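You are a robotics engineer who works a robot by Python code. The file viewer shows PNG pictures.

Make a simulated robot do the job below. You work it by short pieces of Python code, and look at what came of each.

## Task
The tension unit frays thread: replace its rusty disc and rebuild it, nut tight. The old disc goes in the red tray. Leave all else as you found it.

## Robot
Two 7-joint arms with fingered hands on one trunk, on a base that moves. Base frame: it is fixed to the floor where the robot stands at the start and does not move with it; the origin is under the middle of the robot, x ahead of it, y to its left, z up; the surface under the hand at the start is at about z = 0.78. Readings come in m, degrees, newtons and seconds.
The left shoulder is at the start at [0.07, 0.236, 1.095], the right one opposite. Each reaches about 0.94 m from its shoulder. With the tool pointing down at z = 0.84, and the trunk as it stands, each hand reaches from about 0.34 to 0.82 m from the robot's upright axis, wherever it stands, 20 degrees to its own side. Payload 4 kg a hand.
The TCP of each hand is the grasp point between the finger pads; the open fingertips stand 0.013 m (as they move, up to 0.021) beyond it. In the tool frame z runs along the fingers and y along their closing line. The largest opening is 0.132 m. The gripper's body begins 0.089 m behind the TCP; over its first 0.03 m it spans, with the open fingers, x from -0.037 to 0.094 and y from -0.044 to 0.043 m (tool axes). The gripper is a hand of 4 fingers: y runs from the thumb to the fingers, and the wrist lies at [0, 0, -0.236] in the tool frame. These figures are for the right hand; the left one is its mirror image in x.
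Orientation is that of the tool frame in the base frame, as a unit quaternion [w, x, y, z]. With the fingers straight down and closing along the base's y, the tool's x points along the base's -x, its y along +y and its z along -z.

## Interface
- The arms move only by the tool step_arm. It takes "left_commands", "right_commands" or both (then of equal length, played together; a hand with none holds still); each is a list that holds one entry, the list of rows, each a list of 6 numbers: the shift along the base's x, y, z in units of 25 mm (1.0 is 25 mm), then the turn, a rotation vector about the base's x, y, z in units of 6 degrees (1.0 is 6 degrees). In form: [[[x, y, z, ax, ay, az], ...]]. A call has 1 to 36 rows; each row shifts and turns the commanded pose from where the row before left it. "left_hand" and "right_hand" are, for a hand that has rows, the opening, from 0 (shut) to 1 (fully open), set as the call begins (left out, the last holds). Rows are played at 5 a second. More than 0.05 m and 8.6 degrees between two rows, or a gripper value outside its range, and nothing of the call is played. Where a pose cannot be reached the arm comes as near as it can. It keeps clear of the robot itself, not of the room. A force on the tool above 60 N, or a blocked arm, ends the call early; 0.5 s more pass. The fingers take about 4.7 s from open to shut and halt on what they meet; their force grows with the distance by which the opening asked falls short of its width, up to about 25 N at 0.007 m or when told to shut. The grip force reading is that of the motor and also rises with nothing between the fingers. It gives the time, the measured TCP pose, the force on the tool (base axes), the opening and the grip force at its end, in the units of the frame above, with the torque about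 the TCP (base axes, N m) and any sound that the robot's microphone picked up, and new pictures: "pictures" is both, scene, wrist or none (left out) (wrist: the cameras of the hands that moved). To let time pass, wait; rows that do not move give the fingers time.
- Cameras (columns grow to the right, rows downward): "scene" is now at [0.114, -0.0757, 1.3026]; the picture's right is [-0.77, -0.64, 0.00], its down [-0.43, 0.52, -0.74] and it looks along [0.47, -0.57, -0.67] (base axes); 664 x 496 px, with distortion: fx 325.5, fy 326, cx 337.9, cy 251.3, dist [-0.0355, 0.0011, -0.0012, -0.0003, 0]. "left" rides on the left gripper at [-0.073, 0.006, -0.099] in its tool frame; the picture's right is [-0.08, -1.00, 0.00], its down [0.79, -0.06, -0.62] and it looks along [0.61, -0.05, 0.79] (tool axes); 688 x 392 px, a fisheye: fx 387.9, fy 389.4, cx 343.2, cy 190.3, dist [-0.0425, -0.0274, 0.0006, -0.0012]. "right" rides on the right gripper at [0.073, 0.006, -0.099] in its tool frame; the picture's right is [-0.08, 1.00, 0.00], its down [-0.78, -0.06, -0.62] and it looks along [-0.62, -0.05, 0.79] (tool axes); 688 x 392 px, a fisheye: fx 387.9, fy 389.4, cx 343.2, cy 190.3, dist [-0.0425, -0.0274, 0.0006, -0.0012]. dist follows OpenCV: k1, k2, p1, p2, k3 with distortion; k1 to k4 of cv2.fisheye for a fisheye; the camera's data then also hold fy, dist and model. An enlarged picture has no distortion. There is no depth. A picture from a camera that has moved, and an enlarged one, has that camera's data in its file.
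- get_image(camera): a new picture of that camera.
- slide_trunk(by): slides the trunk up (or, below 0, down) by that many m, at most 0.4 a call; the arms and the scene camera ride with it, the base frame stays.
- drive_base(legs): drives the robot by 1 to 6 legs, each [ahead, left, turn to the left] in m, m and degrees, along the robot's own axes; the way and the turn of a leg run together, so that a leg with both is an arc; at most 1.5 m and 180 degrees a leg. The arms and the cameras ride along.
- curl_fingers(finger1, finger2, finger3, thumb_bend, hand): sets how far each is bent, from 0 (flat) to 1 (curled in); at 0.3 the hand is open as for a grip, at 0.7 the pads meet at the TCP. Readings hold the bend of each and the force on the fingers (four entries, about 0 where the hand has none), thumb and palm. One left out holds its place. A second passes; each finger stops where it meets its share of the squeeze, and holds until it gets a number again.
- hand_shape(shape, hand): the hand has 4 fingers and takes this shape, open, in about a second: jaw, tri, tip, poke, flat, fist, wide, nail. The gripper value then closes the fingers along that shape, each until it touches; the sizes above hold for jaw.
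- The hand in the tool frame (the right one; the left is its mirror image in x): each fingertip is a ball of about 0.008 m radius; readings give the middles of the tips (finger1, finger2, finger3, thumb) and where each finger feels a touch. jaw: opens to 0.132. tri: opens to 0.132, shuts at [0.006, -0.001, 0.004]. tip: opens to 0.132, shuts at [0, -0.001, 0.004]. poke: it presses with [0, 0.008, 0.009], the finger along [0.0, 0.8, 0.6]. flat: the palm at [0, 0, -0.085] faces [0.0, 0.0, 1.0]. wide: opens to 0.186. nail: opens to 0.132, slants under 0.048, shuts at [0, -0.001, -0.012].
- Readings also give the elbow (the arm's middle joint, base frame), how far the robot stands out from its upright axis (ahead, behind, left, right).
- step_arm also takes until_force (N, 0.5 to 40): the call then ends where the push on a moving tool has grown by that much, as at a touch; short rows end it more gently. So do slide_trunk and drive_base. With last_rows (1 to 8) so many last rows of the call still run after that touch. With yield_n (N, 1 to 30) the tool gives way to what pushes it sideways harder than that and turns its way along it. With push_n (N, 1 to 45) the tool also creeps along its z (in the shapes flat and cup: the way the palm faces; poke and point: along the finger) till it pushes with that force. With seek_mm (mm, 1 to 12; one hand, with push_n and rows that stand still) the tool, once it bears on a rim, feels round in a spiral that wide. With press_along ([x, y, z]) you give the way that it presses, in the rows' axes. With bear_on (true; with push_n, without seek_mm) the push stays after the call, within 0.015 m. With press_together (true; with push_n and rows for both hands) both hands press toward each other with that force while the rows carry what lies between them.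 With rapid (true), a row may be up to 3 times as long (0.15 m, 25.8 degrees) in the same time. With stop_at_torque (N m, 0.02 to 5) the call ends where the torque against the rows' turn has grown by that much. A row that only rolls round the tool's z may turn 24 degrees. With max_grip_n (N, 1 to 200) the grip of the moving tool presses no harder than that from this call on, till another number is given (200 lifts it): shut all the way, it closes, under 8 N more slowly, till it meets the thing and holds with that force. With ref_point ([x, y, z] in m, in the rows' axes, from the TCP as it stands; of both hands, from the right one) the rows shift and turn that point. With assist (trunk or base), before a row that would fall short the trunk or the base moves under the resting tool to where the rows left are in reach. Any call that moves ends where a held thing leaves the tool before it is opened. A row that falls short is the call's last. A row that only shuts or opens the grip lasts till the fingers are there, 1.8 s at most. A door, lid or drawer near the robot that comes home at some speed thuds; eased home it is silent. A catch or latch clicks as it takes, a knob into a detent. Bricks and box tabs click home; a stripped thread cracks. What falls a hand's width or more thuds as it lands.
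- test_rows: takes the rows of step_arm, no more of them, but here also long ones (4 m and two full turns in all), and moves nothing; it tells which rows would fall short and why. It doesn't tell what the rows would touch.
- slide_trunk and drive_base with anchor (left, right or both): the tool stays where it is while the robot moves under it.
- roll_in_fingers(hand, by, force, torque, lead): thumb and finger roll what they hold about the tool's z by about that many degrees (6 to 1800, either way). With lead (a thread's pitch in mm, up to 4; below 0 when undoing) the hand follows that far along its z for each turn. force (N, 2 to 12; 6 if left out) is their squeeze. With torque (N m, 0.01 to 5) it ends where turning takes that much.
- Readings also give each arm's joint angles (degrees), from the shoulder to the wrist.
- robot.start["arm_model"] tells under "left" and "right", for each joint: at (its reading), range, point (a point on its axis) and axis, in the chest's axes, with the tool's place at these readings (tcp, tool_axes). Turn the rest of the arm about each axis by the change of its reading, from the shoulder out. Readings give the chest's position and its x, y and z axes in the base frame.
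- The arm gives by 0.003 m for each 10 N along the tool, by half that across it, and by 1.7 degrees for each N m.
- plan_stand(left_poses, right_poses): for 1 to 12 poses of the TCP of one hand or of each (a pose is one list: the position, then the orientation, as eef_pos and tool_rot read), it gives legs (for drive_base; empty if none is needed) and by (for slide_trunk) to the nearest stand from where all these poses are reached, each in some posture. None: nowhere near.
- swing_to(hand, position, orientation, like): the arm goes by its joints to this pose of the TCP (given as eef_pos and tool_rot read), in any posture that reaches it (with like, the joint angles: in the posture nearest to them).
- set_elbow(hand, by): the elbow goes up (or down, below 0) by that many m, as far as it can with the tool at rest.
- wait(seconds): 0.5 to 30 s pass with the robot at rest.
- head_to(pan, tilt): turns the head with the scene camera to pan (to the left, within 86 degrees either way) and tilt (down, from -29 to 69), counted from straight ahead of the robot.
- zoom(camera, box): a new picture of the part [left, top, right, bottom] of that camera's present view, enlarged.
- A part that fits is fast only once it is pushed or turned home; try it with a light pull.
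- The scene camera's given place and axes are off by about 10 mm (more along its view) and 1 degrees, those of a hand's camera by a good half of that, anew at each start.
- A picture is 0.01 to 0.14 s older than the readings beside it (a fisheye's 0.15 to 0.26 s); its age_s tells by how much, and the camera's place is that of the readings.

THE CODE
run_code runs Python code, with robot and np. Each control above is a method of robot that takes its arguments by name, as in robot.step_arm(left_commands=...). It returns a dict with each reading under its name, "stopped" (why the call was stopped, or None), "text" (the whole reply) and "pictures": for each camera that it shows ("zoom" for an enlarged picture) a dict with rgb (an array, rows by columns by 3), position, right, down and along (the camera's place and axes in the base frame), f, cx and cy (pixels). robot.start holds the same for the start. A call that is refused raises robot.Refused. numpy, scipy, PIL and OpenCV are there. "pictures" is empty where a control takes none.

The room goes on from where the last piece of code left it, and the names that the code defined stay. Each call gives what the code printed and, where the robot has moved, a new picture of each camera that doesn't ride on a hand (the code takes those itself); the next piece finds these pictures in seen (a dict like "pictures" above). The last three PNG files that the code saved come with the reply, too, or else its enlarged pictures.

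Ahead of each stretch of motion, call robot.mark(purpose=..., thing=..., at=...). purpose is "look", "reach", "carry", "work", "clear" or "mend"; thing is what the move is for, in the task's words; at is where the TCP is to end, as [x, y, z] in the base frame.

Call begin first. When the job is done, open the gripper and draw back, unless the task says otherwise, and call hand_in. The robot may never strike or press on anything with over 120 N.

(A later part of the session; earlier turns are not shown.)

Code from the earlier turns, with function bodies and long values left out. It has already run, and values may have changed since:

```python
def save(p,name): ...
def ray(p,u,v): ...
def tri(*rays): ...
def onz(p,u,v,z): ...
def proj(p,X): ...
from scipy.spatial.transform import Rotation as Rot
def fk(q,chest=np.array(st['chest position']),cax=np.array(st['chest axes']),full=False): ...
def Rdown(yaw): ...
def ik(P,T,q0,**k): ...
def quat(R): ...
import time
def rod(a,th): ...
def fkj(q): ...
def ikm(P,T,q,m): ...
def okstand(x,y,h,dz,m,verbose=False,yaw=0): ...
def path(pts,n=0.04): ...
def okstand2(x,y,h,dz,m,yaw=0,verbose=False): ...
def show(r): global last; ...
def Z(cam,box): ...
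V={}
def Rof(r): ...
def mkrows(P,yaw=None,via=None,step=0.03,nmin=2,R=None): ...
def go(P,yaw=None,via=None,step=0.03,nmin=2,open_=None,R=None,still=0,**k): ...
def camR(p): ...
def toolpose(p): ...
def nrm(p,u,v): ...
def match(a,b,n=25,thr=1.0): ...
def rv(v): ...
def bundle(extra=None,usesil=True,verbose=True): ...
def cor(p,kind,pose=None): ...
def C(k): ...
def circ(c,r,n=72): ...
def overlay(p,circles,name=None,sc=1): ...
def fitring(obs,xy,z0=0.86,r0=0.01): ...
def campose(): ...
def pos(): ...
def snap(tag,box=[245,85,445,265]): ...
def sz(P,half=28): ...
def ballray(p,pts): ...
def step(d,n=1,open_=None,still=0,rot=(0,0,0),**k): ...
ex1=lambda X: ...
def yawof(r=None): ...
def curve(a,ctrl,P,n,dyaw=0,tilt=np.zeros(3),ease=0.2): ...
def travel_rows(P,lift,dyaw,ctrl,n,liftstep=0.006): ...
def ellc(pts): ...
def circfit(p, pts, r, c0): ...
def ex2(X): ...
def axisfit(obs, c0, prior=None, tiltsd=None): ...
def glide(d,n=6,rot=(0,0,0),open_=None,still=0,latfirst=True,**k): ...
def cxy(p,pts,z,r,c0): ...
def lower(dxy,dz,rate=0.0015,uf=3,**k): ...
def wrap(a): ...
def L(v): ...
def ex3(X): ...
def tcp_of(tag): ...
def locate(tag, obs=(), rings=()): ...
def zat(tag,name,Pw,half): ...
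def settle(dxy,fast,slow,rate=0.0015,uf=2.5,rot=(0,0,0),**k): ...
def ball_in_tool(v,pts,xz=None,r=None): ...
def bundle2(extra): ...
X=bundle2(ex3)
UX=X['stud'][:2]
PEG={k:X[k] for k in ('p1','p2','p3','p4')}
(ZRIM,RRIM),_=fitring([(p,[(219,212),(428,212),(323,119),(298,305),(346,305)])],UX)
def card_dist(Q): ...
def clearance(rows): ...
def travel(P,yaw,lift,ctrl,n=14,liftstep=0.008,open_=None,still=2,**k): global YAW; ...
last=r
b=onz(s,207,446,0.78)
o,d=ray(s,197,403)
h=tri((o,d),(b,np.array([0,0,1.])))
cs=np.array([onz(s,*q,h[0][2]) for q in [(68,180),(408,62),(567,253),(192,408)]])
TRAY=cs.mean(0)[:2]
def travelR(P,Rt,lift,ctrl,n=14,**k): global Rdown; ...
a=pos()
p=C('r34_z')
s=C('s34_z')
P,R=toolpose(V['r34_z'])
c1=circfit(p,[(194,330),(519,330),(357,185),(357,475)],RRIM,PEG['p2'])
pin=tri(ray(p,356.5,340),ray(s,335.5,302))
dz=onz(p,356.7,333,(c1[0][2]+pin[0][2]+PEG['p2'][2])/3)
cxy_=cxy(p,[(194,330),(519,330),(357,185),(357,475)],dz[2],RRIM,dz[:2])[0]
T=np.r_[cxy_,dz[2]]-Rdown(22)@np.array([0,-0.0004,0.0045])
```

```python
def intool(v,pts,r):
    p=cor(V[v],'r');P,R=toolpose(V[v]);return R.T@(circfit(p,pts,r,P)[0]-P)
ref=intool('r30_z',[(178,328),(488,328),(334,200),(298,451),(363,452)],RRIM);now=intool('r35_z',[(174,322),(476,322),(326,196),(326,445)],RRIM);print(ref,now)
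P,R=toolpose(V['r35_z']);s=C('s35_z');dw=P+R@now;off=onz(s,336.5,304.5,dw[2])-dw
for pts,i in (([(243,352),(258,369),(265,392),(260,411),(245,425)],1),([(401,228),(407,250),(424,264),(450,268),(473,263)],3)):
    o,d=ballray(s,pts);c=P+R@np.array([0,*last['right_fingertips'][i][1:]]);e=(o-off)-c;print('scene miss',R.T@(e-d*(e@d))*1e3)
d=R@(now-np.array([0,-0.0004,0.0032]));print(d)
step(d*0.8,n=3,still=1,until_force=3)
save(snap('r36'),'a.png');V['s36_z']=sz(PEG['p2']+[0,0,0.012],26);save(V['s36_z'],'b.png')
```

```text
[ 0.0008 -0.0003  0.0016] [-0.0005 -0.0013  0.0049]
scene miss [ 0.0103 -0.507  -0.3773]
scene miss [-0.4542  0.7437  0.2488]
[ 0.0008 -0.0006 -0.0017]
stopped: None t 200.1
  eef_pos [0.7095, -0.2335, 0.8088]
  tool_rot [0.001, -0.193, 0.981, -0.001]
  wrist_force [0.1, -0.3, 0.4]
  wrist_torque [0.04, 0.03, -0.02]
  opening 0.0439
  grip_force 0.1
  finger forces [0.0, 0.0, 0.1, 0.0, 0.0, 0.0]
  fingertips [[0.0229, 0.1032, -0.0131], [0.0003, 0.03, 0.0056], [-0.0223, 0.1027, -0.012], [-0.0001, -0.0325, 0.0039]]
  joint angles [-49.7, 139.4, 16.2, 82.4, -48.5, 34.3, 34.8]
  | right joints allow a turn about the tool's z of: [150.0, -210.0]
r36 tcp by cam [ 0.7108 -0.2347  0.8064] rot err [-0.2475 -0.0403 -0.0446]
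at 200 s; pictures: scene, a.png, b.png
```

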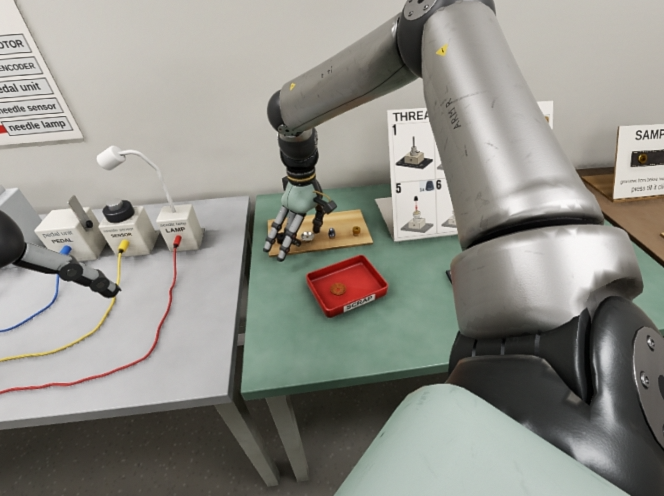

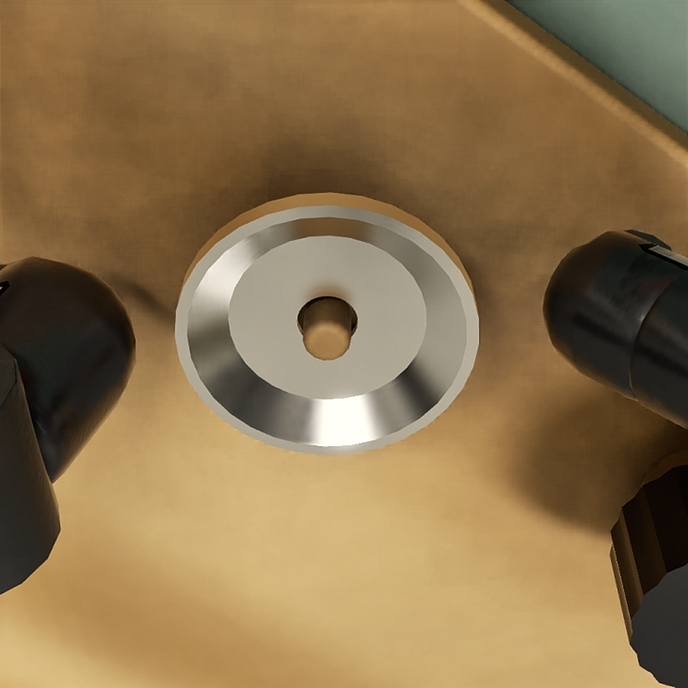

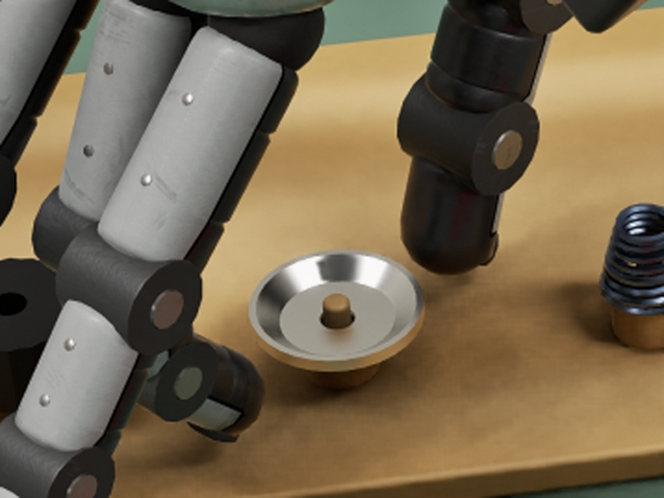

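```python
print(intool('r36_z',[(175,331),(480,331),(329,205),(329,455)],RRIM))
step(Rdown(22)@np.array([-0.0005,-0.0005,0.0013]),n=1,still=4,open_=0,max_grip_n=12)
save(snap('r37'),'a.png');V['s37_z']=sz(PEG['p2']+[0,0,0.012],26);save(V['s37_z'],'b.png')
```

```text
[-0.0006 -0.001   0.0032]
stopped: None t 201.7
  eef_pos [0.711, -0.2338, 0.8071]
  tool_rot [0.001, -0.193, 0.981, -0.002]
  wrist_force [-0.5, 0.4, 1.4]
  wrist_torque [0.03, 0.04, -0.01]
  opening 0.0181
  grip_force 12.3
  finger forces [0.1, 4.0, 0.0, 0.0, 3.3, 0.0]
  fingertips [[0.0228, 0.0921, -0.0044], [0.0003, 0.0081, 0.0003], [-0.0223, 0.0916, -0.0043], [0.0003, -0.0119, 0.0]]
  joint angles [-50.0, 139.4, 16.2, 82.1, -48.3, 34.3, 34.7]
  | right_mean force: [-0.06, 0.19, 0.08] | right_touch: [-, [-0.0019, 0.0052, 0.0088], -, [-0.0005, -0.0057, 0.0042]] | right joints allow a turn about the tool's z of: [150.0, -210.0]
r37 tcp by cam [ 0.7112 -0.2343  0.8057] rot err [-0.2535 -0.136   0.1559]
at 202 s; pictures: scene, a.png, b.png
```

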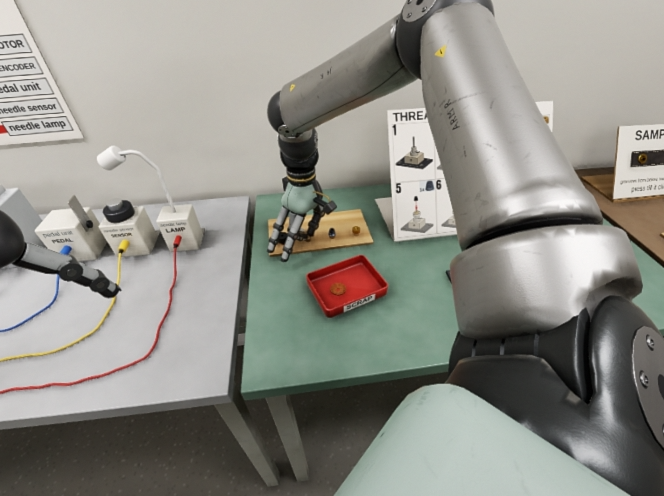

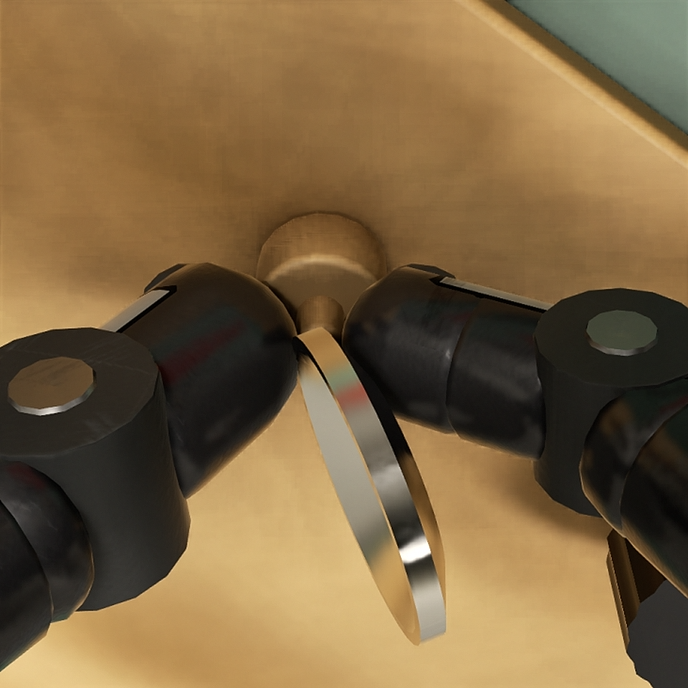

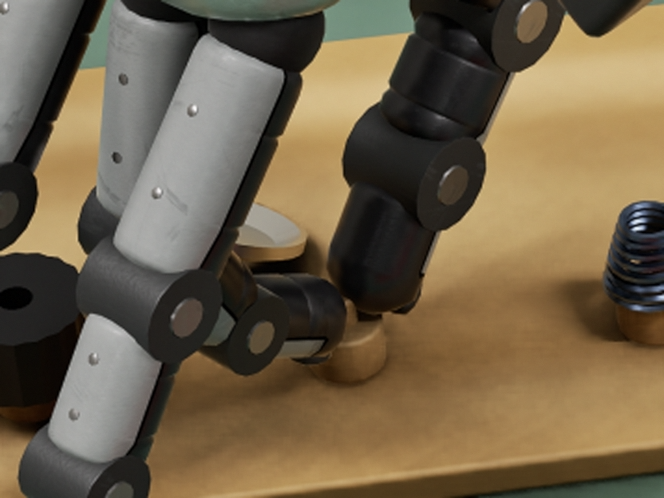

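```python
time.sleep(1.5)
V['r38_full']=robot.get_image(camera='right')['pictures']['right'];save(V['r38_full'],'a.png')
V['r38_z']=Z('right',[245,150,465,370]);save(V['r38_z'],'b.png')
save(Z('scene',[265,195,375,275]),'c.png')
```

```text
at 202 s; pictures: a.png, b.png, c.png
```

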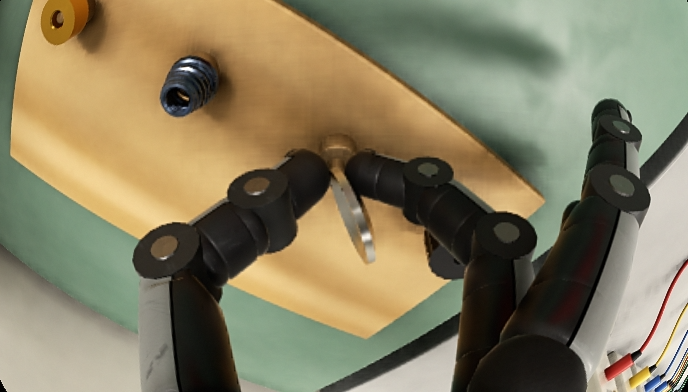

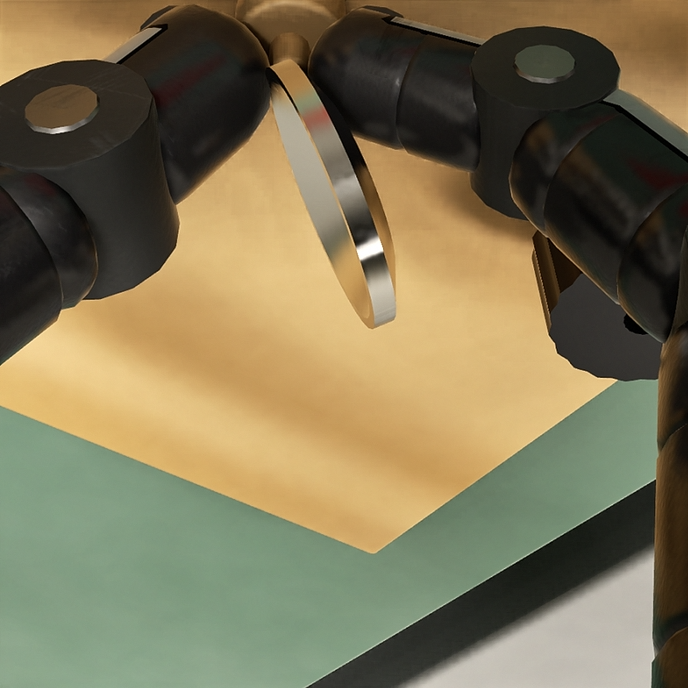

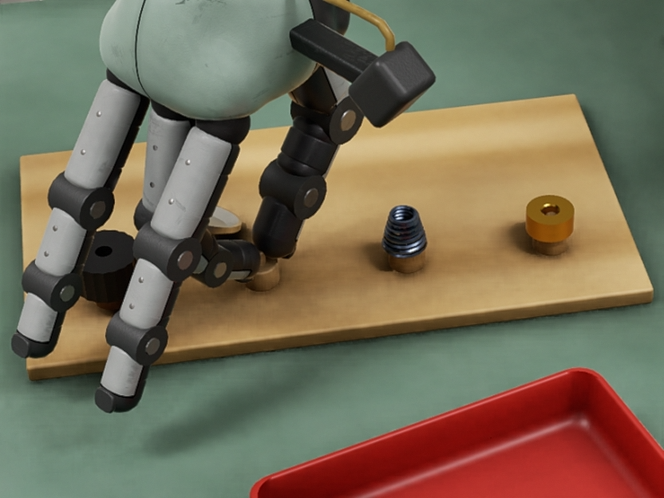

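```python
robot.mark(purpose='mend',thing='new disc',at=L(PEG['p2']+[0.03,0.005,0.04]))
r=robot.wait(seconds=0.5);show(r)
V['r38_full']=robot.get_image(camera='right')['pictures']['right'];save(V['r38_full'],'a.png')
V['r38_z']=Z('right',[245,130,465,350]);save(V['r38_z'],'b.png')
V['s38_z']=sz(PEG['p2']+[0,0,0.012],30);save(V['s38_z'],'c.png')
```

```text
stopped: None t 202.2
  eef_pos [0.7108, -0.235, 0.8072]
  tool_rot [0.001, -0.193, 0.981, -0.001]
  wrist_force [0.4, 1.2, 2.6]
  wrist_torque [0.01, -0.02, 0.01]
  opening 0.0151
  grip_force 12.1
  finger forces [0.0, 4.7, 0.0, 0.1, 4.9, 0.0]
  fingertips [[0.0232, 0.0826, 0.002], [0.0003, 0.0081, 0.0003], [-0.0223, 0.0814, 0.0017], [-0.0001, -0.0106, 0.0004]]
  joint angles [-50.0, 139.5, 16.2, 82.0, -48.3, 34.4, 34.6]
  | right_mean force: [0.27, 0.15, 3.07] | right_touch: [-, [-0.0013, 0.0049, 0.0098], -, [-0.0008, -0.0051, 0.0056]]
at 202 s; pictures: scene, a.png, b.png, c.png
```

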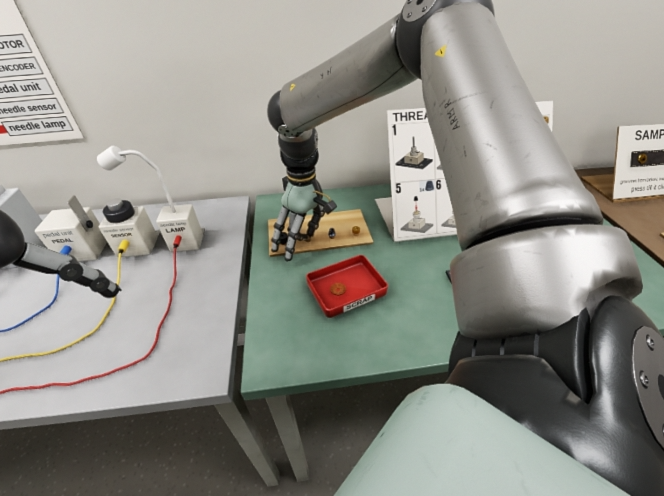

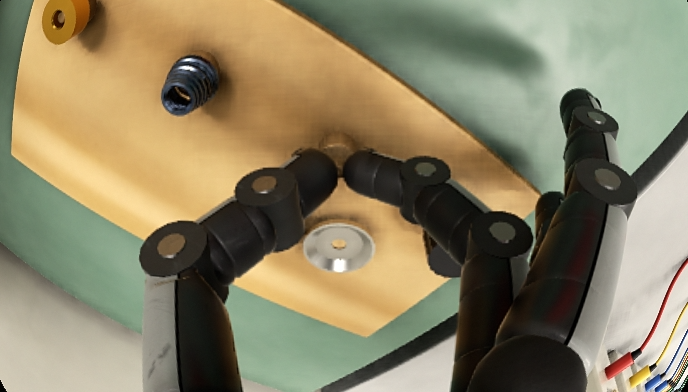

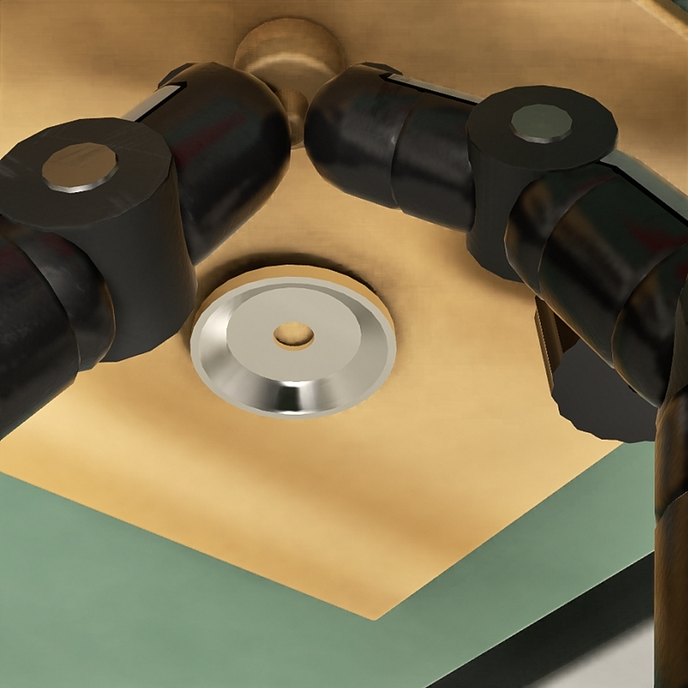

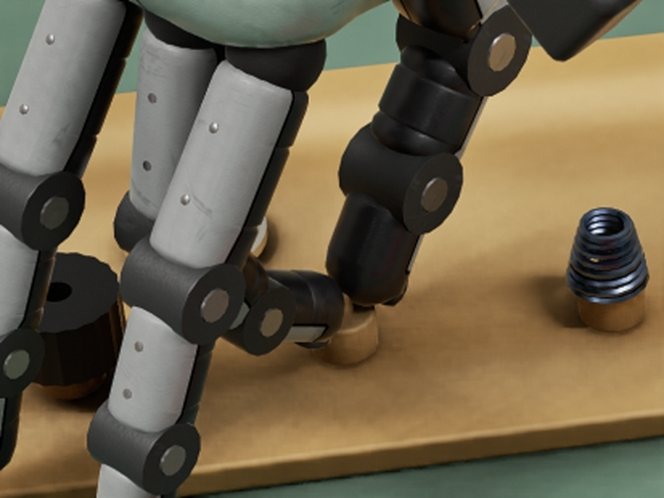

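```python
p=C('r38_z');D0=circfit(p,[(191,345),(397,345),(294,277),(294,419)],RRIM,PEG['p2'])[0];D1=cxy(p,[(191,345),(397,345),(294,277),(294,419)],0.7935,RRIM,D0[:2])[0];print(D0,D1)
pf=C('r38_full');print('spring',onz(pf,177,97,0.8128),'spacer',onz(pf,60,20,0.8065),'peg2',cxy(p,[(236,55),(290,17),(346,55)],0.788,0.0074,PEG['p2'][:2]))
s=C('s38_z');print('nut',onz(s,59,292,0.8115),'spring',onz(s,606,222,0.8128))
for k in ('p1','p2','p3'):d=PEG[k][:2]-D1;print(k,np.linalg.norm(d),np.degrees(np.arctan2(d[1],d[0])))
step([0,0,0],open_=0.028,still=1)
assert last['right_opening']>0.024
step([0,0,0.036],n=3)
r=robot.hand_shape(shape='nail',hand='right');last=r
robot.mark(purpose='mend',thing='new disc',at=L([*D1,0.787]))
travel([*D1,0.838],-26,0,[],n=14,open_=0.042)
save(snap('r39',[195,0,495,280]),'a.png');V['s39_z']=sz([*D1,0.81],44);save(V['s39_z'],'b.png');save(V['r39_full'],'c.png')
```

```text
[ 0.6215 -0.2618  0.9135] [ 0.7597 -0.2209]
spring [ 0.6937 -0.2928  0.8128] spacer [ 0.6762 -0.3484  0.8065] peg2 (array([ 0.7122, -0.2362]), np.float64(0.11857509791244475))
nut [ 0.7299 -0.1796  0.8115] spring [ 0.694  -0.2931  0.8128]
p1 0.052180879729993246 125.26814392863251
p2 0.05029201083410533 -163.13126143324146
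p3 0.09788871599586538 -132.79974103330036
stopped: None t 203.4
  eef_pos [0.7101, -0.2353, 0.8059]
  tool_rot [0.001, -0.193, 0.981, -0.002]
  wrist_force [0.9, 0.1, -0.6]
  wrist_torque [0.01, 0.01, -0.02]
  opening 0.0277
  grip_force 0.0
  finger forces [0.0, 0.0, 0.1, 0.0, 0.1, 0.0]
  fingertips [[0.0234, 0.1021, -0.0118], [0.0003, 0.0208, 0.0043], [-0.0236, 0.1022, -0.0119], [-0.0002, -0.0245, 0.0048]]
  joint angles [-50.1, 139.4, 16.2, 82.1, -48.3, 34.3, 34.7]
  | right_mean force: [0.09, -0.12, 1.19] | right joints allow a turn about the tool's z of: [150.0, -210.0]
stopped: None t 204.5
  eef_pos [0.7082, -0.2349, 0.8428]
  tool_rot [0.001, -0.193, 0.981, -0.001]
  wrist_force [0.3, -0.3, -0.1]
  wrist_torque [0.01, -0.01, -0.01]
  opening 0.0281
  grip_force 0.2
  finger forces [0.0, 0.0, 0.0, 0.1, 0.0, 0.0]
  fingertips [[0.0234, 0.1021, -0.0118], [0.0003, 0.0208, 0.0043], [-0.0236, 0.1022, -0.0119], [-0.0002, -0.0245, 0.0048]]
  joint angles [-45.7, 139.4, 16.7, 82.4, -53.0, 36.5, 32.4]
  | right joints allow a turn about the tool's z of: [150.0, -210.0]
card clearance 0.146
stopped: None t 208.9
  eef_pos [0.7625, -0.2197, 0.8386]
  tool_rot [-0.001, 0.222, 0.975, 0.0]
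  wrist_force [-0.6, -0.6, 0.0]
  wrist_torque [0.01, 0.01, 0.01]
  opening 0.0393
  grip_force 0.0
  finger forces [0.0, 0.1, 0.1, 0.0, 0.0, 0.1]
  fingertips [[0.023, 0.1036, -0.0121], [0.0001, 0.0285, -0.0118], [-0.0236, 0.1022, -0.0119], [0.0001, -0.03, -0.0114]]
  joint angles [-58.8, 143.7, 26.8, 62.6, -60.9, 41.0, 70.6]
  | right_mean force: [0.27, -0.02, 0.19] | right joints allow a turn about the tool's z of: [110.0, -250.0]
r39 tcp by cam [ 0.7619 -0.2207  0.8396] rot err [0.0994 0.0984 0.2115]
at 209 s; pictures: scene, a.png, b.png, c.png
```

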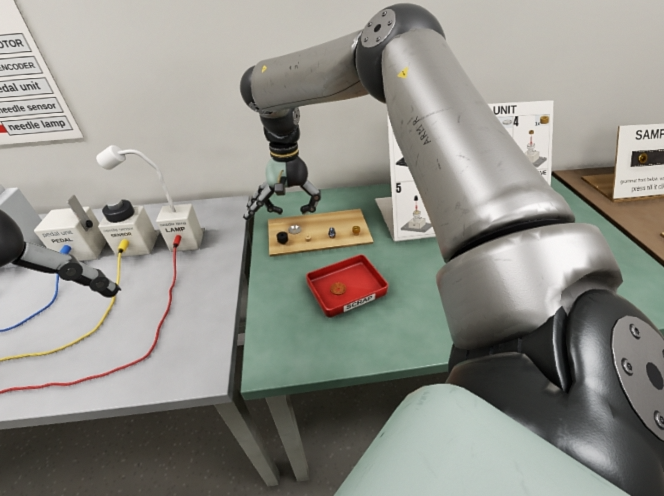

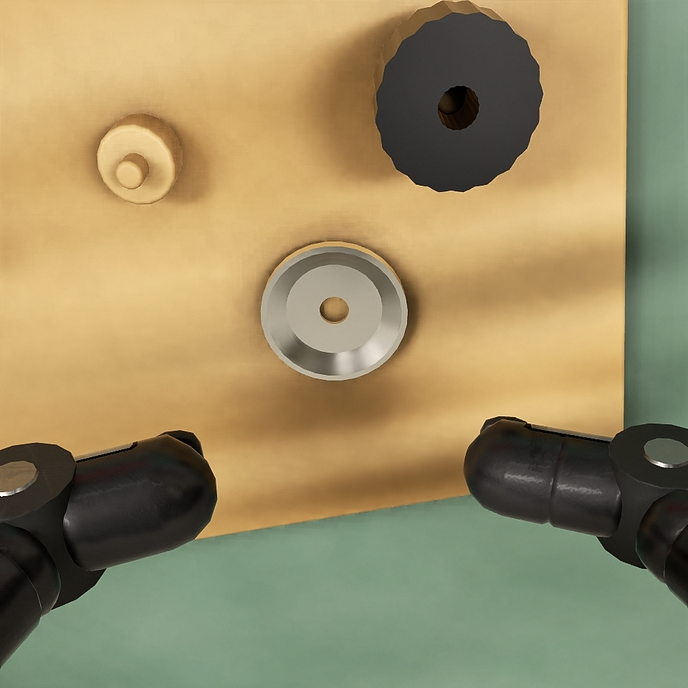

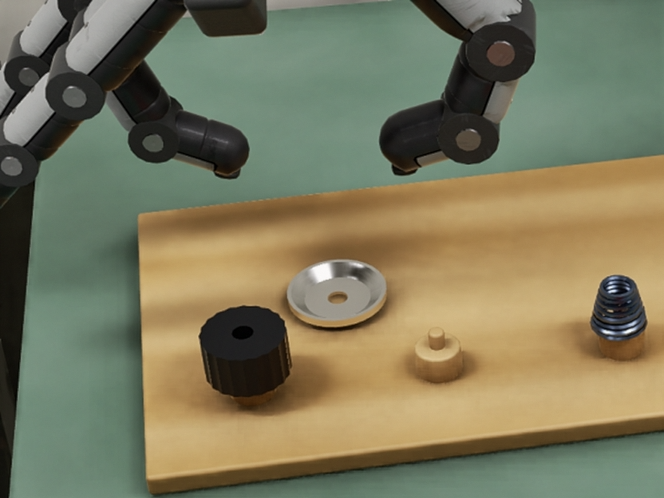

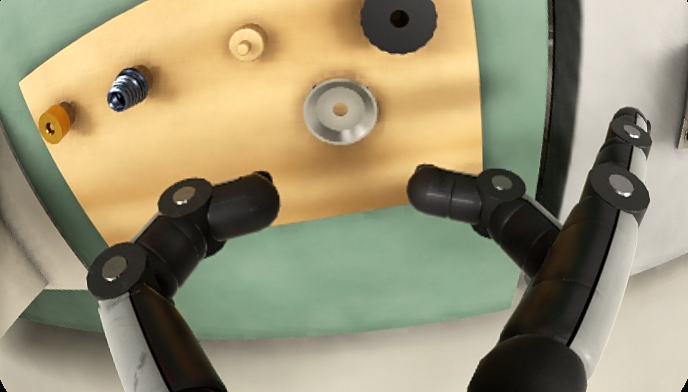

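```python
p=C('r39_z');s=C('s39_z');P,R=toolpose(V['r39_z']);rp=[(260,314),(408,314),(334,247),(335,381)]
print(circfit(p,rp,RRIM,np.r_[D1,0.793]),cxy(p,rp,0.7935,RRIM,D1),'pin',onz(p,129,175,0.8018),'nut',onz(p,458.5,108,0.8115))
print('scene',onz(s,337,292.5,0.7935),onz(s,436,333,0.8018))
D2=cxy(p,rp,0.7935,RRIM,D1)[0]
glide(np.r_[D2,0.792]-R@np.array([0,-0.0005,0])-P,n=9,still=1,open_=0.039)
save(snap('r40',[245,100,445,280]),'a.png');V['s40_z']=sz([*D1,0.795],26);save(V['s40_z'],'b.png')
```

```text
(array([ 0.7597, -0.2208,  0.7959]), np.float64(0.0899403372570523)) (array([ 0.7607, -0.2215]), np.float64(0.34234309039892635)) pin [ 0.7124 -0.2378  0.8018] nut [ 0.7305 -0.1794  0.8115]
scene [ 0.7568 -0.2198  0.7935] [ 0.712  -0.2366  0.8018]
stopped: None t 211.2
  eef_pos [0.7608, -0.2199, 0.7917]
  tool_rot [0.0, 0.222, 0.975, 0.0]
  wrist_force [-0.2, 0.5, 0.3]
  wrist_torque [0.03, -0.01, 0.02]
  opening 0.039
  grip_force 0.0
  finger forces [0.0, 0.0, 0.0, 0.1, 0.0, 0.0]
  fingertips [[0.023, 0.1036, -0.0121], [0.0002, 0.0277, -0.0113], [-0.0236, 0.1022, -0.0119], [-0.0001, -0.029, -0.0129]]
  joint angles [-63.7, 142.4, 28.4, 63.2, -56.8, 37.5, 72.9]
  | right joints allow a turn about the tool's z of: [100.0, -250.0]
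r40 tcp by cam [ 0.7606 -0.2194  0.7921] rot err [-0.0407  0.1124  0.3329]
at 211 s; pictures: scene, a.png, b.png
```

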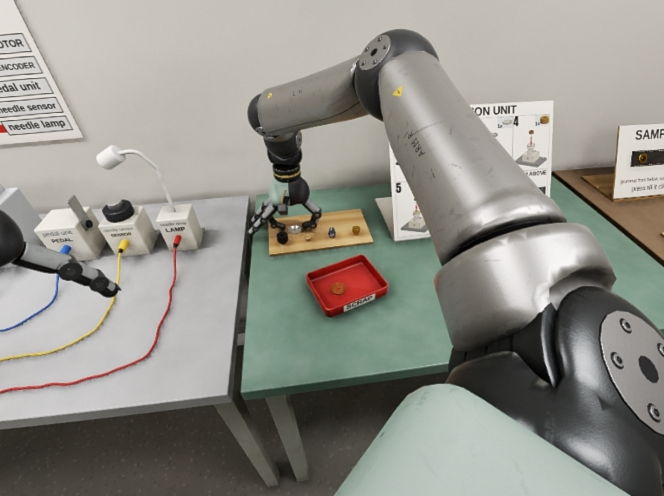

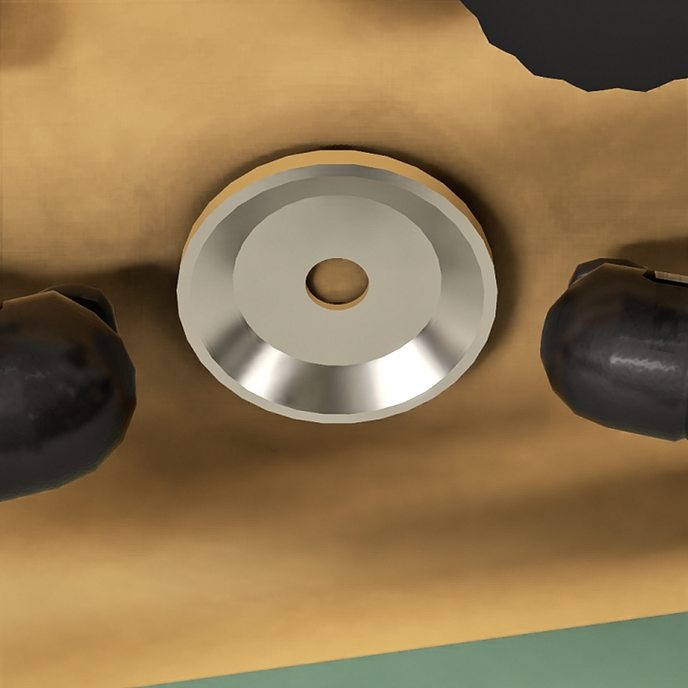

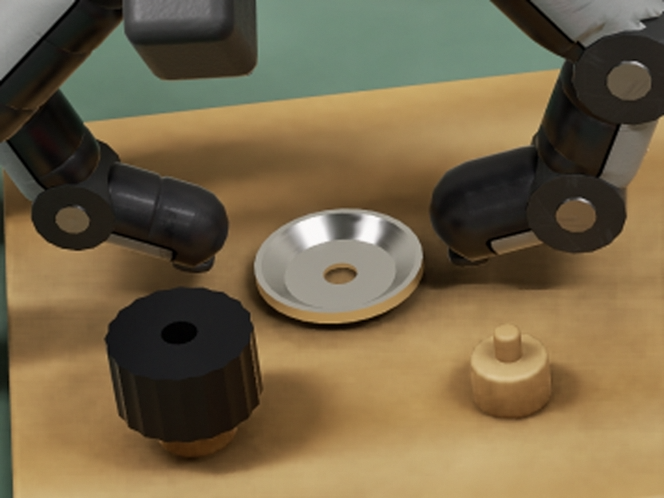

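```python
rp=[(177,295),(497,295),(337,164),(338,424)];now=intool('r40_z',rp,RRIM);P,R=toolpose(V['r40_z']);print(now,R.T@(np.r_[cxy(C('r40_z'),rp,0.7935,RRIM,D1)[0],0.7935]-P))
d=R@np.array([now[0]*0.7,0,0])
lower(d[:2],-0.008,rate=0.001,uf=2.5)
save(snap('r41',[245,100,445,280]),'a.png');V['s41_z']=sz([*D1,0.795],26);save(V['s41_z'],'b.png')
```

```text
[ 0.0009  0.0002 -0.0023] [ 0.0003  0.0001 -0.0014]
stopped: stopped in row 8 (right hand): the force on the tool changed by as much as was asked; the commanded pose now lies on the row's line, as far along as the tool got t 213.6
  eef_pos [0.7603, -0.2193, 0.7847]
  tool_rot [0.0, 0.222, 0.975, 0.0]
  wrist_force [0.5, -0.2, 1.2]
  wrist_torque [0.0, -0.02, 0.01]
  opening 0.0389
  grip_force 0.1
  finger forces [0.1, 1.0, 0.1, 0.0, 0.3, 0.0]
  fingertips [[0.023, 0.1036, -0.0121], [0.0006, 0.0269, -0.0111], [-0.0236, 0.1022, -0.0119], [-0.0001, -0.029, -0.0129]]
  joint angles [-64.4, 142.2, 28.6, 63.2, -56.2, 37.0, 73.3]
  | right_touch: [-, [0.0006, 0.0229, -0.0032], -, [0.0004, -0.029, -0.0032]] | right joints allow a turn about the tool's z of: [100.0, -250.0] | stopped in row 8 (right hand): the force on the tool changed by as much as was asked; the commanded pose now lies on the row's line, as far along as the tool got
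r41 tcp by cam [ 0.761  -0.2201  0.7854] rot err [0.0272 0.0518 0.2556]
at 214 s; pictures: scene, a.png, b.png
```

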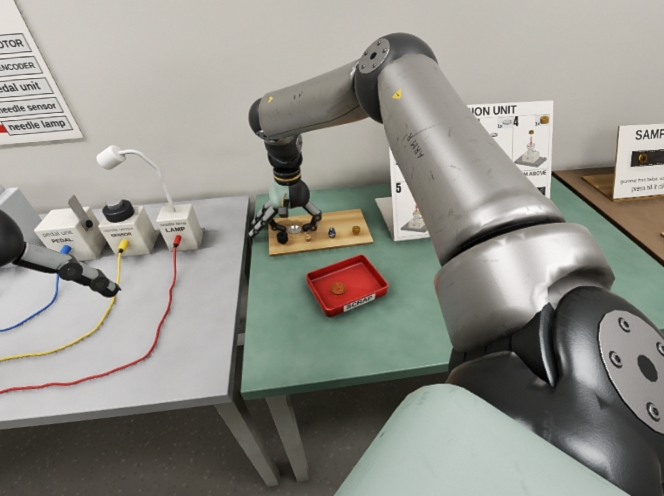

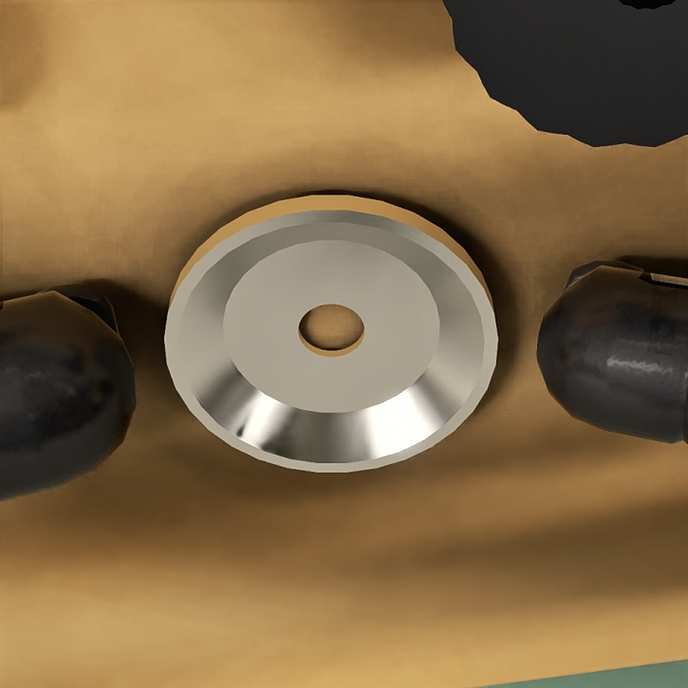

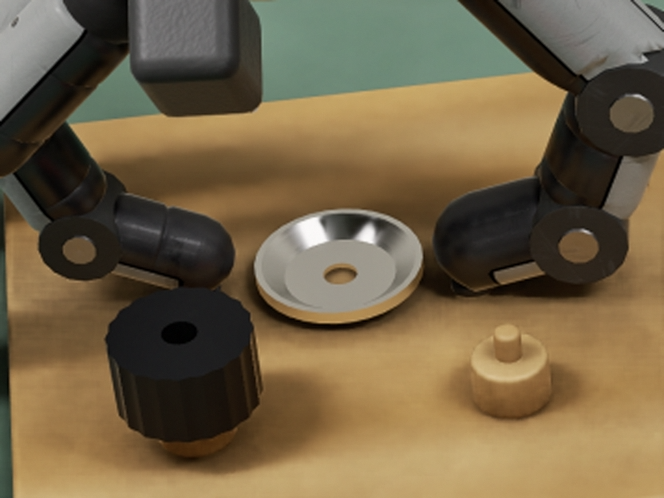

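```python
rp=[(164,345),(498,345),(331,210),(331,473)];now=intool('r41_z',rp,RRIM);P,R=toolpose(V['r41_z']);n2=R.T@(np.r_[cxy(C('r41_z'),rp,P[2]+0.0084,RRIM,D1)[0],P[2]+0.0084]-P);print(now,n2)
assert abs(n2[0])<0.0012
step([0,0,0],n=1,open_=0,still=6,max_grip_n=6,push_n=3)
save(snap('r42',[245,100,445,280]),'a.png');V['s42_z']=sz([*D1,0.795],26);save(V['s42_z'],'b.png')
```

```text
[ 0.0004 -0.0004 -0.0095] [-0.0005 -0.0005 -0.0084]
stopped: None t 216.1
  eef_pos [0.7602, -0.2189, 0.7851]
  tool_rot [0.0, 0.221, 0.975, 0.003]
  wrist_force [0.5, 0.2, 4.5]
  wrist_torque [0.07, 0.0, 0.01]
  opening 0.0259
  grip_force 4.4
  finger forces [0.3, 3.9, 0.5, 0.0, 4.0, 0.0]
  fingertips [[0.0222, 0.0889, -0.0006], [-0.0002, 0.0193, -0.0112], [-0.0229, 0.087, -0.0004], [0.0001, -0.0238, -0.0137]]
  joint angles [-64.4, 142.0, 28.7, 63.4, -56.1, 36.9, 73.3]
  | right_mean force: [0.37, 0.3, 3.31] | right_touch: [[0.0228, 0.089, 0.006], [0.0, 0.0137, -0.0069], [-0.0231, 0.0875, 0.006], [-0.0016, -0.0184, -0.0069]] | right joints allow a turn about the tool's z of: [100.0, -250.0]
r42 tcp by cam [ 0.7599 -0.2202  0.7845] rot err [0.1484 0.0498 0.2121]
at 216 s; pictures: scene, a.png, b.png
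```

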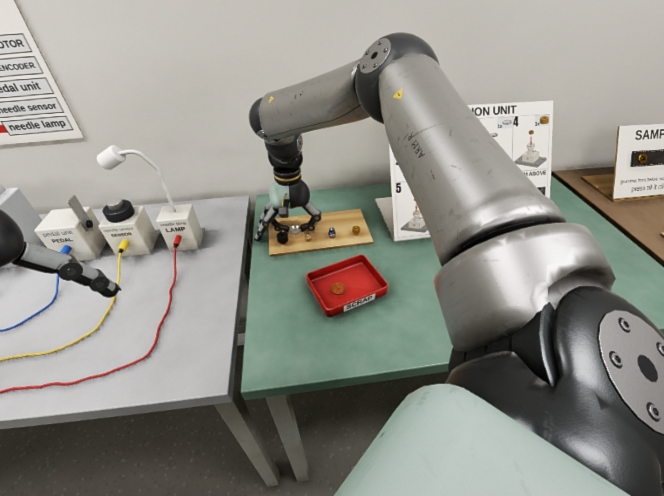

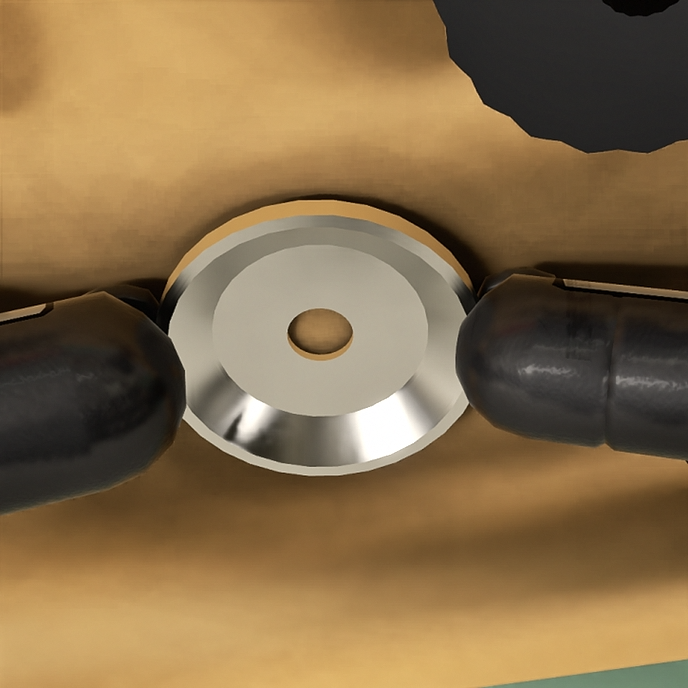

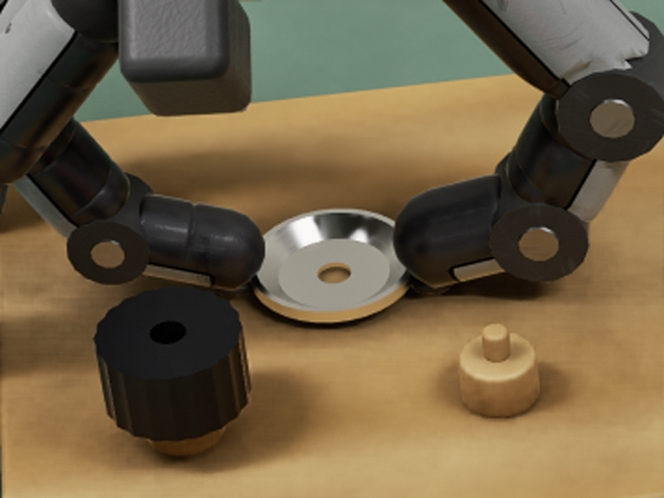

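```python
robot.mark(purpose='carry',thing='new disc',at=L([*UX,0.841]))
step([0,0,0.016],n=4,still=1)
save(snap('r43',[245,100,445,280]),'a.png');V['s43_z']=sz([*D1,0.805],26);save(V['s43_z'],'b.png')
```

```text
stopped: None t 217.1
  eef_pos [0.7592, -0.2184, 0.8006]
  tool_rot [0.0, 0.223, 0.975, 0.001]
  wrist_force [0.5, 0.7, -0.7]
  wrist_torque [0.0, 0.0, -0.03]
  opening 0.0224
  grip_force 5.1
  finger forces [0.1, 5.7, 0.1, 0.1, 5.9, 0.0]
  fingertips [[0.0228, 0.0877, -0.0009], [0.0003, 0.0189, -0.011], [-0.0229, 0.0855, 0.0003], [-0.0002, -0.0234, -0.0118]]
  joint angles [-62.7, 142.4, 28.1, 63.6, -57.4, 37.9, 72.9]
  | right_touch: [-, [0.0004, 0.014, -0.0046], -, [-0.0012, -0.0168, -0.005]] | right joints allow a turn about the tool's z of: [100.0, -250.0]
r43 tcp by cam [ 0.7596 -0.2197  0.7993] rot err [ 0.1008 -0.0138  0.2826]
at 217 s; pictures: scene, a.png, b.png
```

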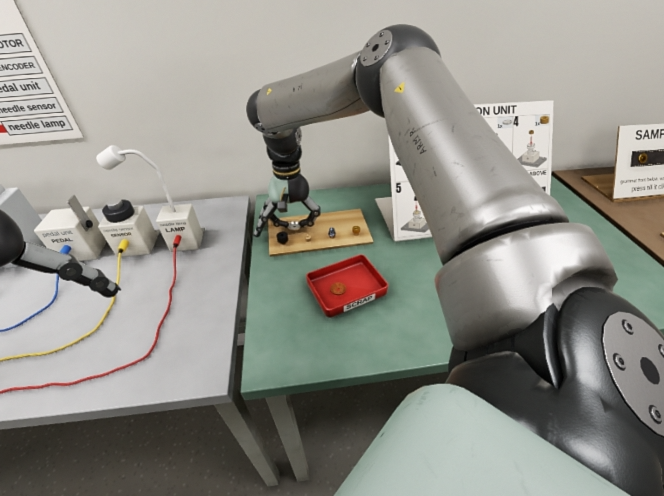

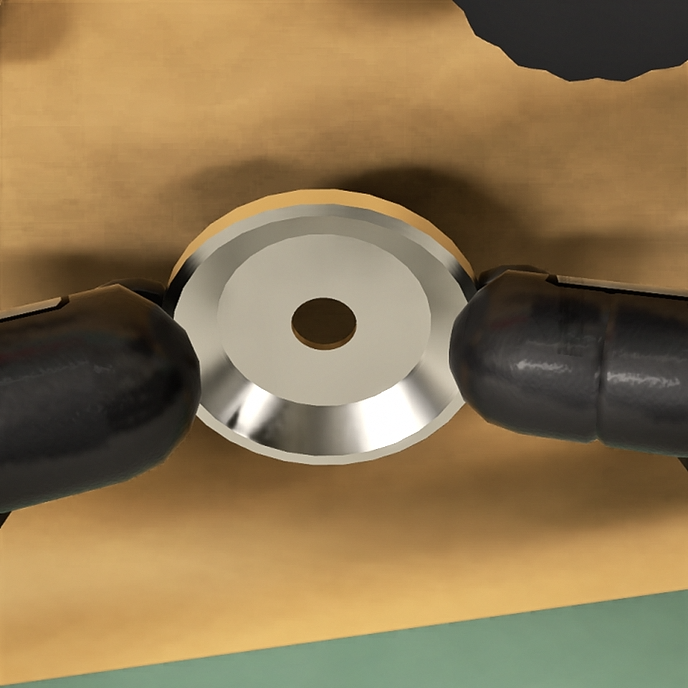

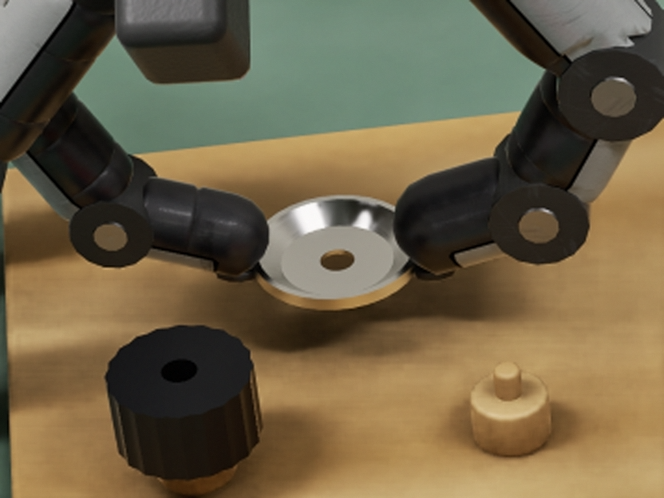

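```python
a=pos();T=np.r_[UX,0.908]-Rdown(-30)@np.array([-0.0004,-0.0012,0])
travel(T,-30,0.03,[a+[-0.03,-0.01,0.11],[*(UX+[0.05,0.08]),0.94]],n=22,still=3)
save(snap('r44',[245,100,445,280]),'a.png');V['r44_w']=Z('right',[245,15,485,195]);save(V['r44_w'],'b.png');V['s44_z']=sz([*UX,0.89],28);save(V['s44_z'],'c.png')
```

```text
card clearance 0.103
stopped: None t 223.0
  eef_pos [0.4191, -0.5048, 0.9087]
  tool_rot [0.0, 0.258, 0.966, 0.0]
  wrist_force [-0.6, -1.0, -0.7]
  wrist_torque [-0.01, -0.03, 0.01]
  opening 0.0222
  grip_force 4.9
  finger forces [0.0, 5.0, 0.1, 0.1, 5.5, 0.1]
  fingertips [[0.0228, 0.0877, -0.0009], [0.0001, 0.0174, -0.0113], [-0.0229, 0.0855, 0.0003], [-0.0002, -0.0234, -0.0118]]
  joint angles [34.6, 137.6, -53.6, 115.9, -65.0, 29.8, 49.8]
  | right_mean force: [-0.36, -0.23, -0.18] | right_touch: [-, [0.0003, 0.013, -0.0048], -, [-0.0015, -0.0169, -0.0056]] | right joints allow a turn about the tool's z of: [120.0, -220.0]
r44 tcp by cam [ 0.4181 -0.5057  0.9082] rot err [-0.0661  0.0298 -0.0134]
at 223 s; pictures: scene, a.png, b.png, c.png
```

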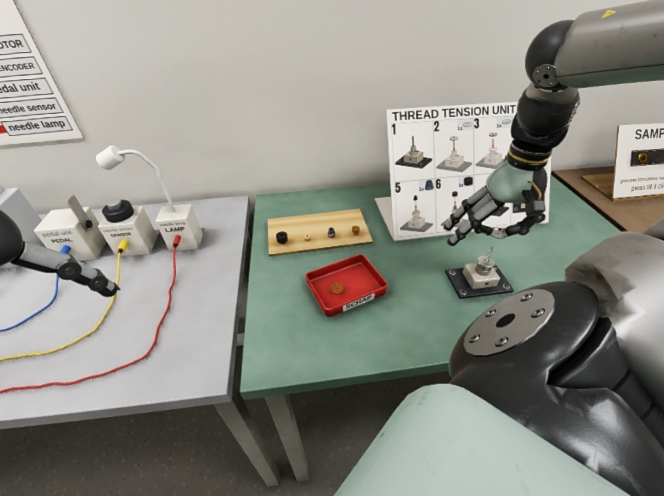

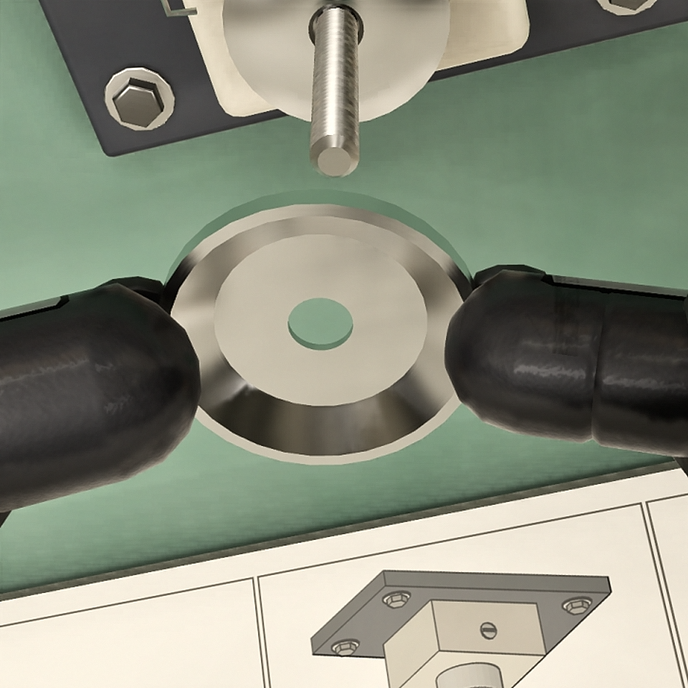

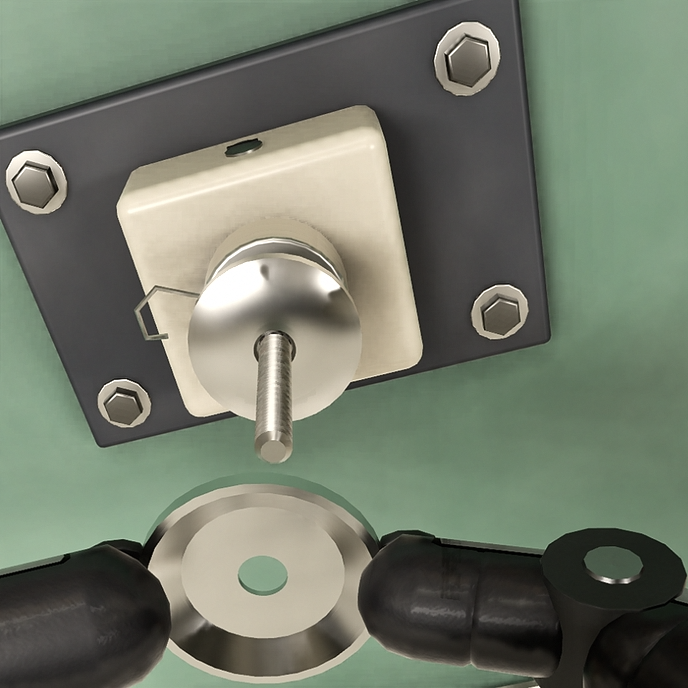

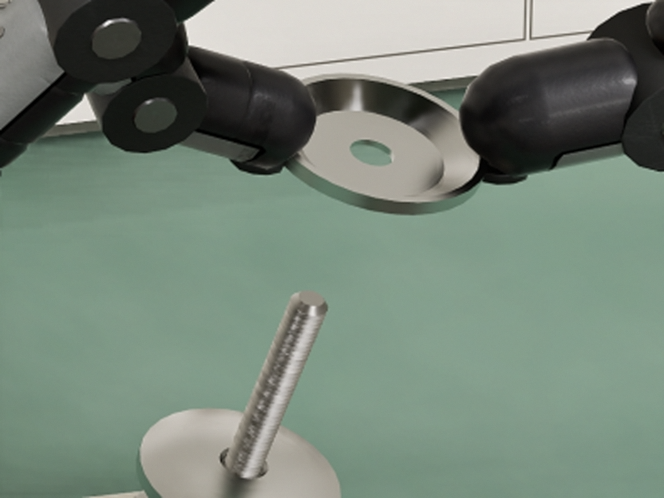

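```python
P=locate('r44',[('r44_z',X['stud'],334,162),('r44_w',X['wA'],37,182.5),('r44_w',X['wB'],467,59),('r44_w',X['wC'],124.5,403),('r44_w',X['wD'],499.5,311.5)]);R=tcp_of('r44')[1]
p=C('r44_z');s=C('s44_z');off=onz(s,310,299,X['stud'][2])-X['stud'];o,d=ray(s,372,152.5)
h=tri(ray(p,320.5,324),(o-off,d));print('hole tri',R.T@(h[0]-P),h[1])
print('floor r41',intool('r41_z',[(223,328),(440,328),(331,240),(331,413)],0.0107),'r44',intool('r44_z',[(214,322),(428,322),(321,234),(321,406)],0.0107))
h=onz(p,320.5,324,P[2]+0.0033);HOLE_T=R.T@(h-P);print(HOLE_T)
d=X['stud']+[0,0,0.0016+0.0035]-h;print(d)
glide(d,n=8,still=2)
save(snap('r45',[285,125,405,245]),'a.png');V['s45_z']=sz([*UX,0.88],20);save(V['s45_z'],'b.png');V['r45_w']=Z('right',[245,15,485,195]);save(V['r45_w'],'c.png')
```

```text
r44 corr [-0.1066  0.2464 -1.1375 -0.3531 -0.1385 -0.8298] max res 1.04 tcp [ 0.4177 -0.5059  0.9074]
hole tri [-0.0008 -0.0016 -0.0033] [1.791366304007793e-05, 1.7913663039998945e-05]
floor r41 [ 0.0011 -0.0003 -0.007 ] r44 [ 0.0008 -0.0014 -0.0055]
[-0.0008 -0.0016 -0.0033]
[-0.0008  0.0019 -0.025 ]
stopped: None t 225.1
  eef_pos [0.4152, -0.5045, 0.8839]
  tool_rot [0.0, 0.258, 0.966, 0.0]
  wrist_force [0.3, 0.0, 0.2]
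  wrist_torque [0.01, 0.02, -0.01]
  opening 0.0222
  grip_force 4.9
  finger forces [0.1, 5.1, 0.1, 0.1, 5.4, 0.0]
  fingertips [[0.0228, 0.0877, -0.0009], [0.0001, 0.0174, -0.0113], [-0.0229, 0.0855, 0.0003], [-0.0002, -0.0234, -0.0118]]
  joint angles [35.7, 135.9, -56.7, 117.3, -63.2, 26.5, 51.0]
  | right_mean force: [-0.02, 0.04, -0.04] | right_touch: [-, [0.0, 0.0136, -0.0046], -, [-0.0016, -0.0168, -0.0051]] | right joints allow a turn about the tool's z of: [120.0, -230.0]
r45 tcp by cam [ 0.416  -0.5041  0.8838] rot err [-0.0832  0.1171 -0.0573]
at 225 s; pictures: scene, a.png, b.png, c.png
```

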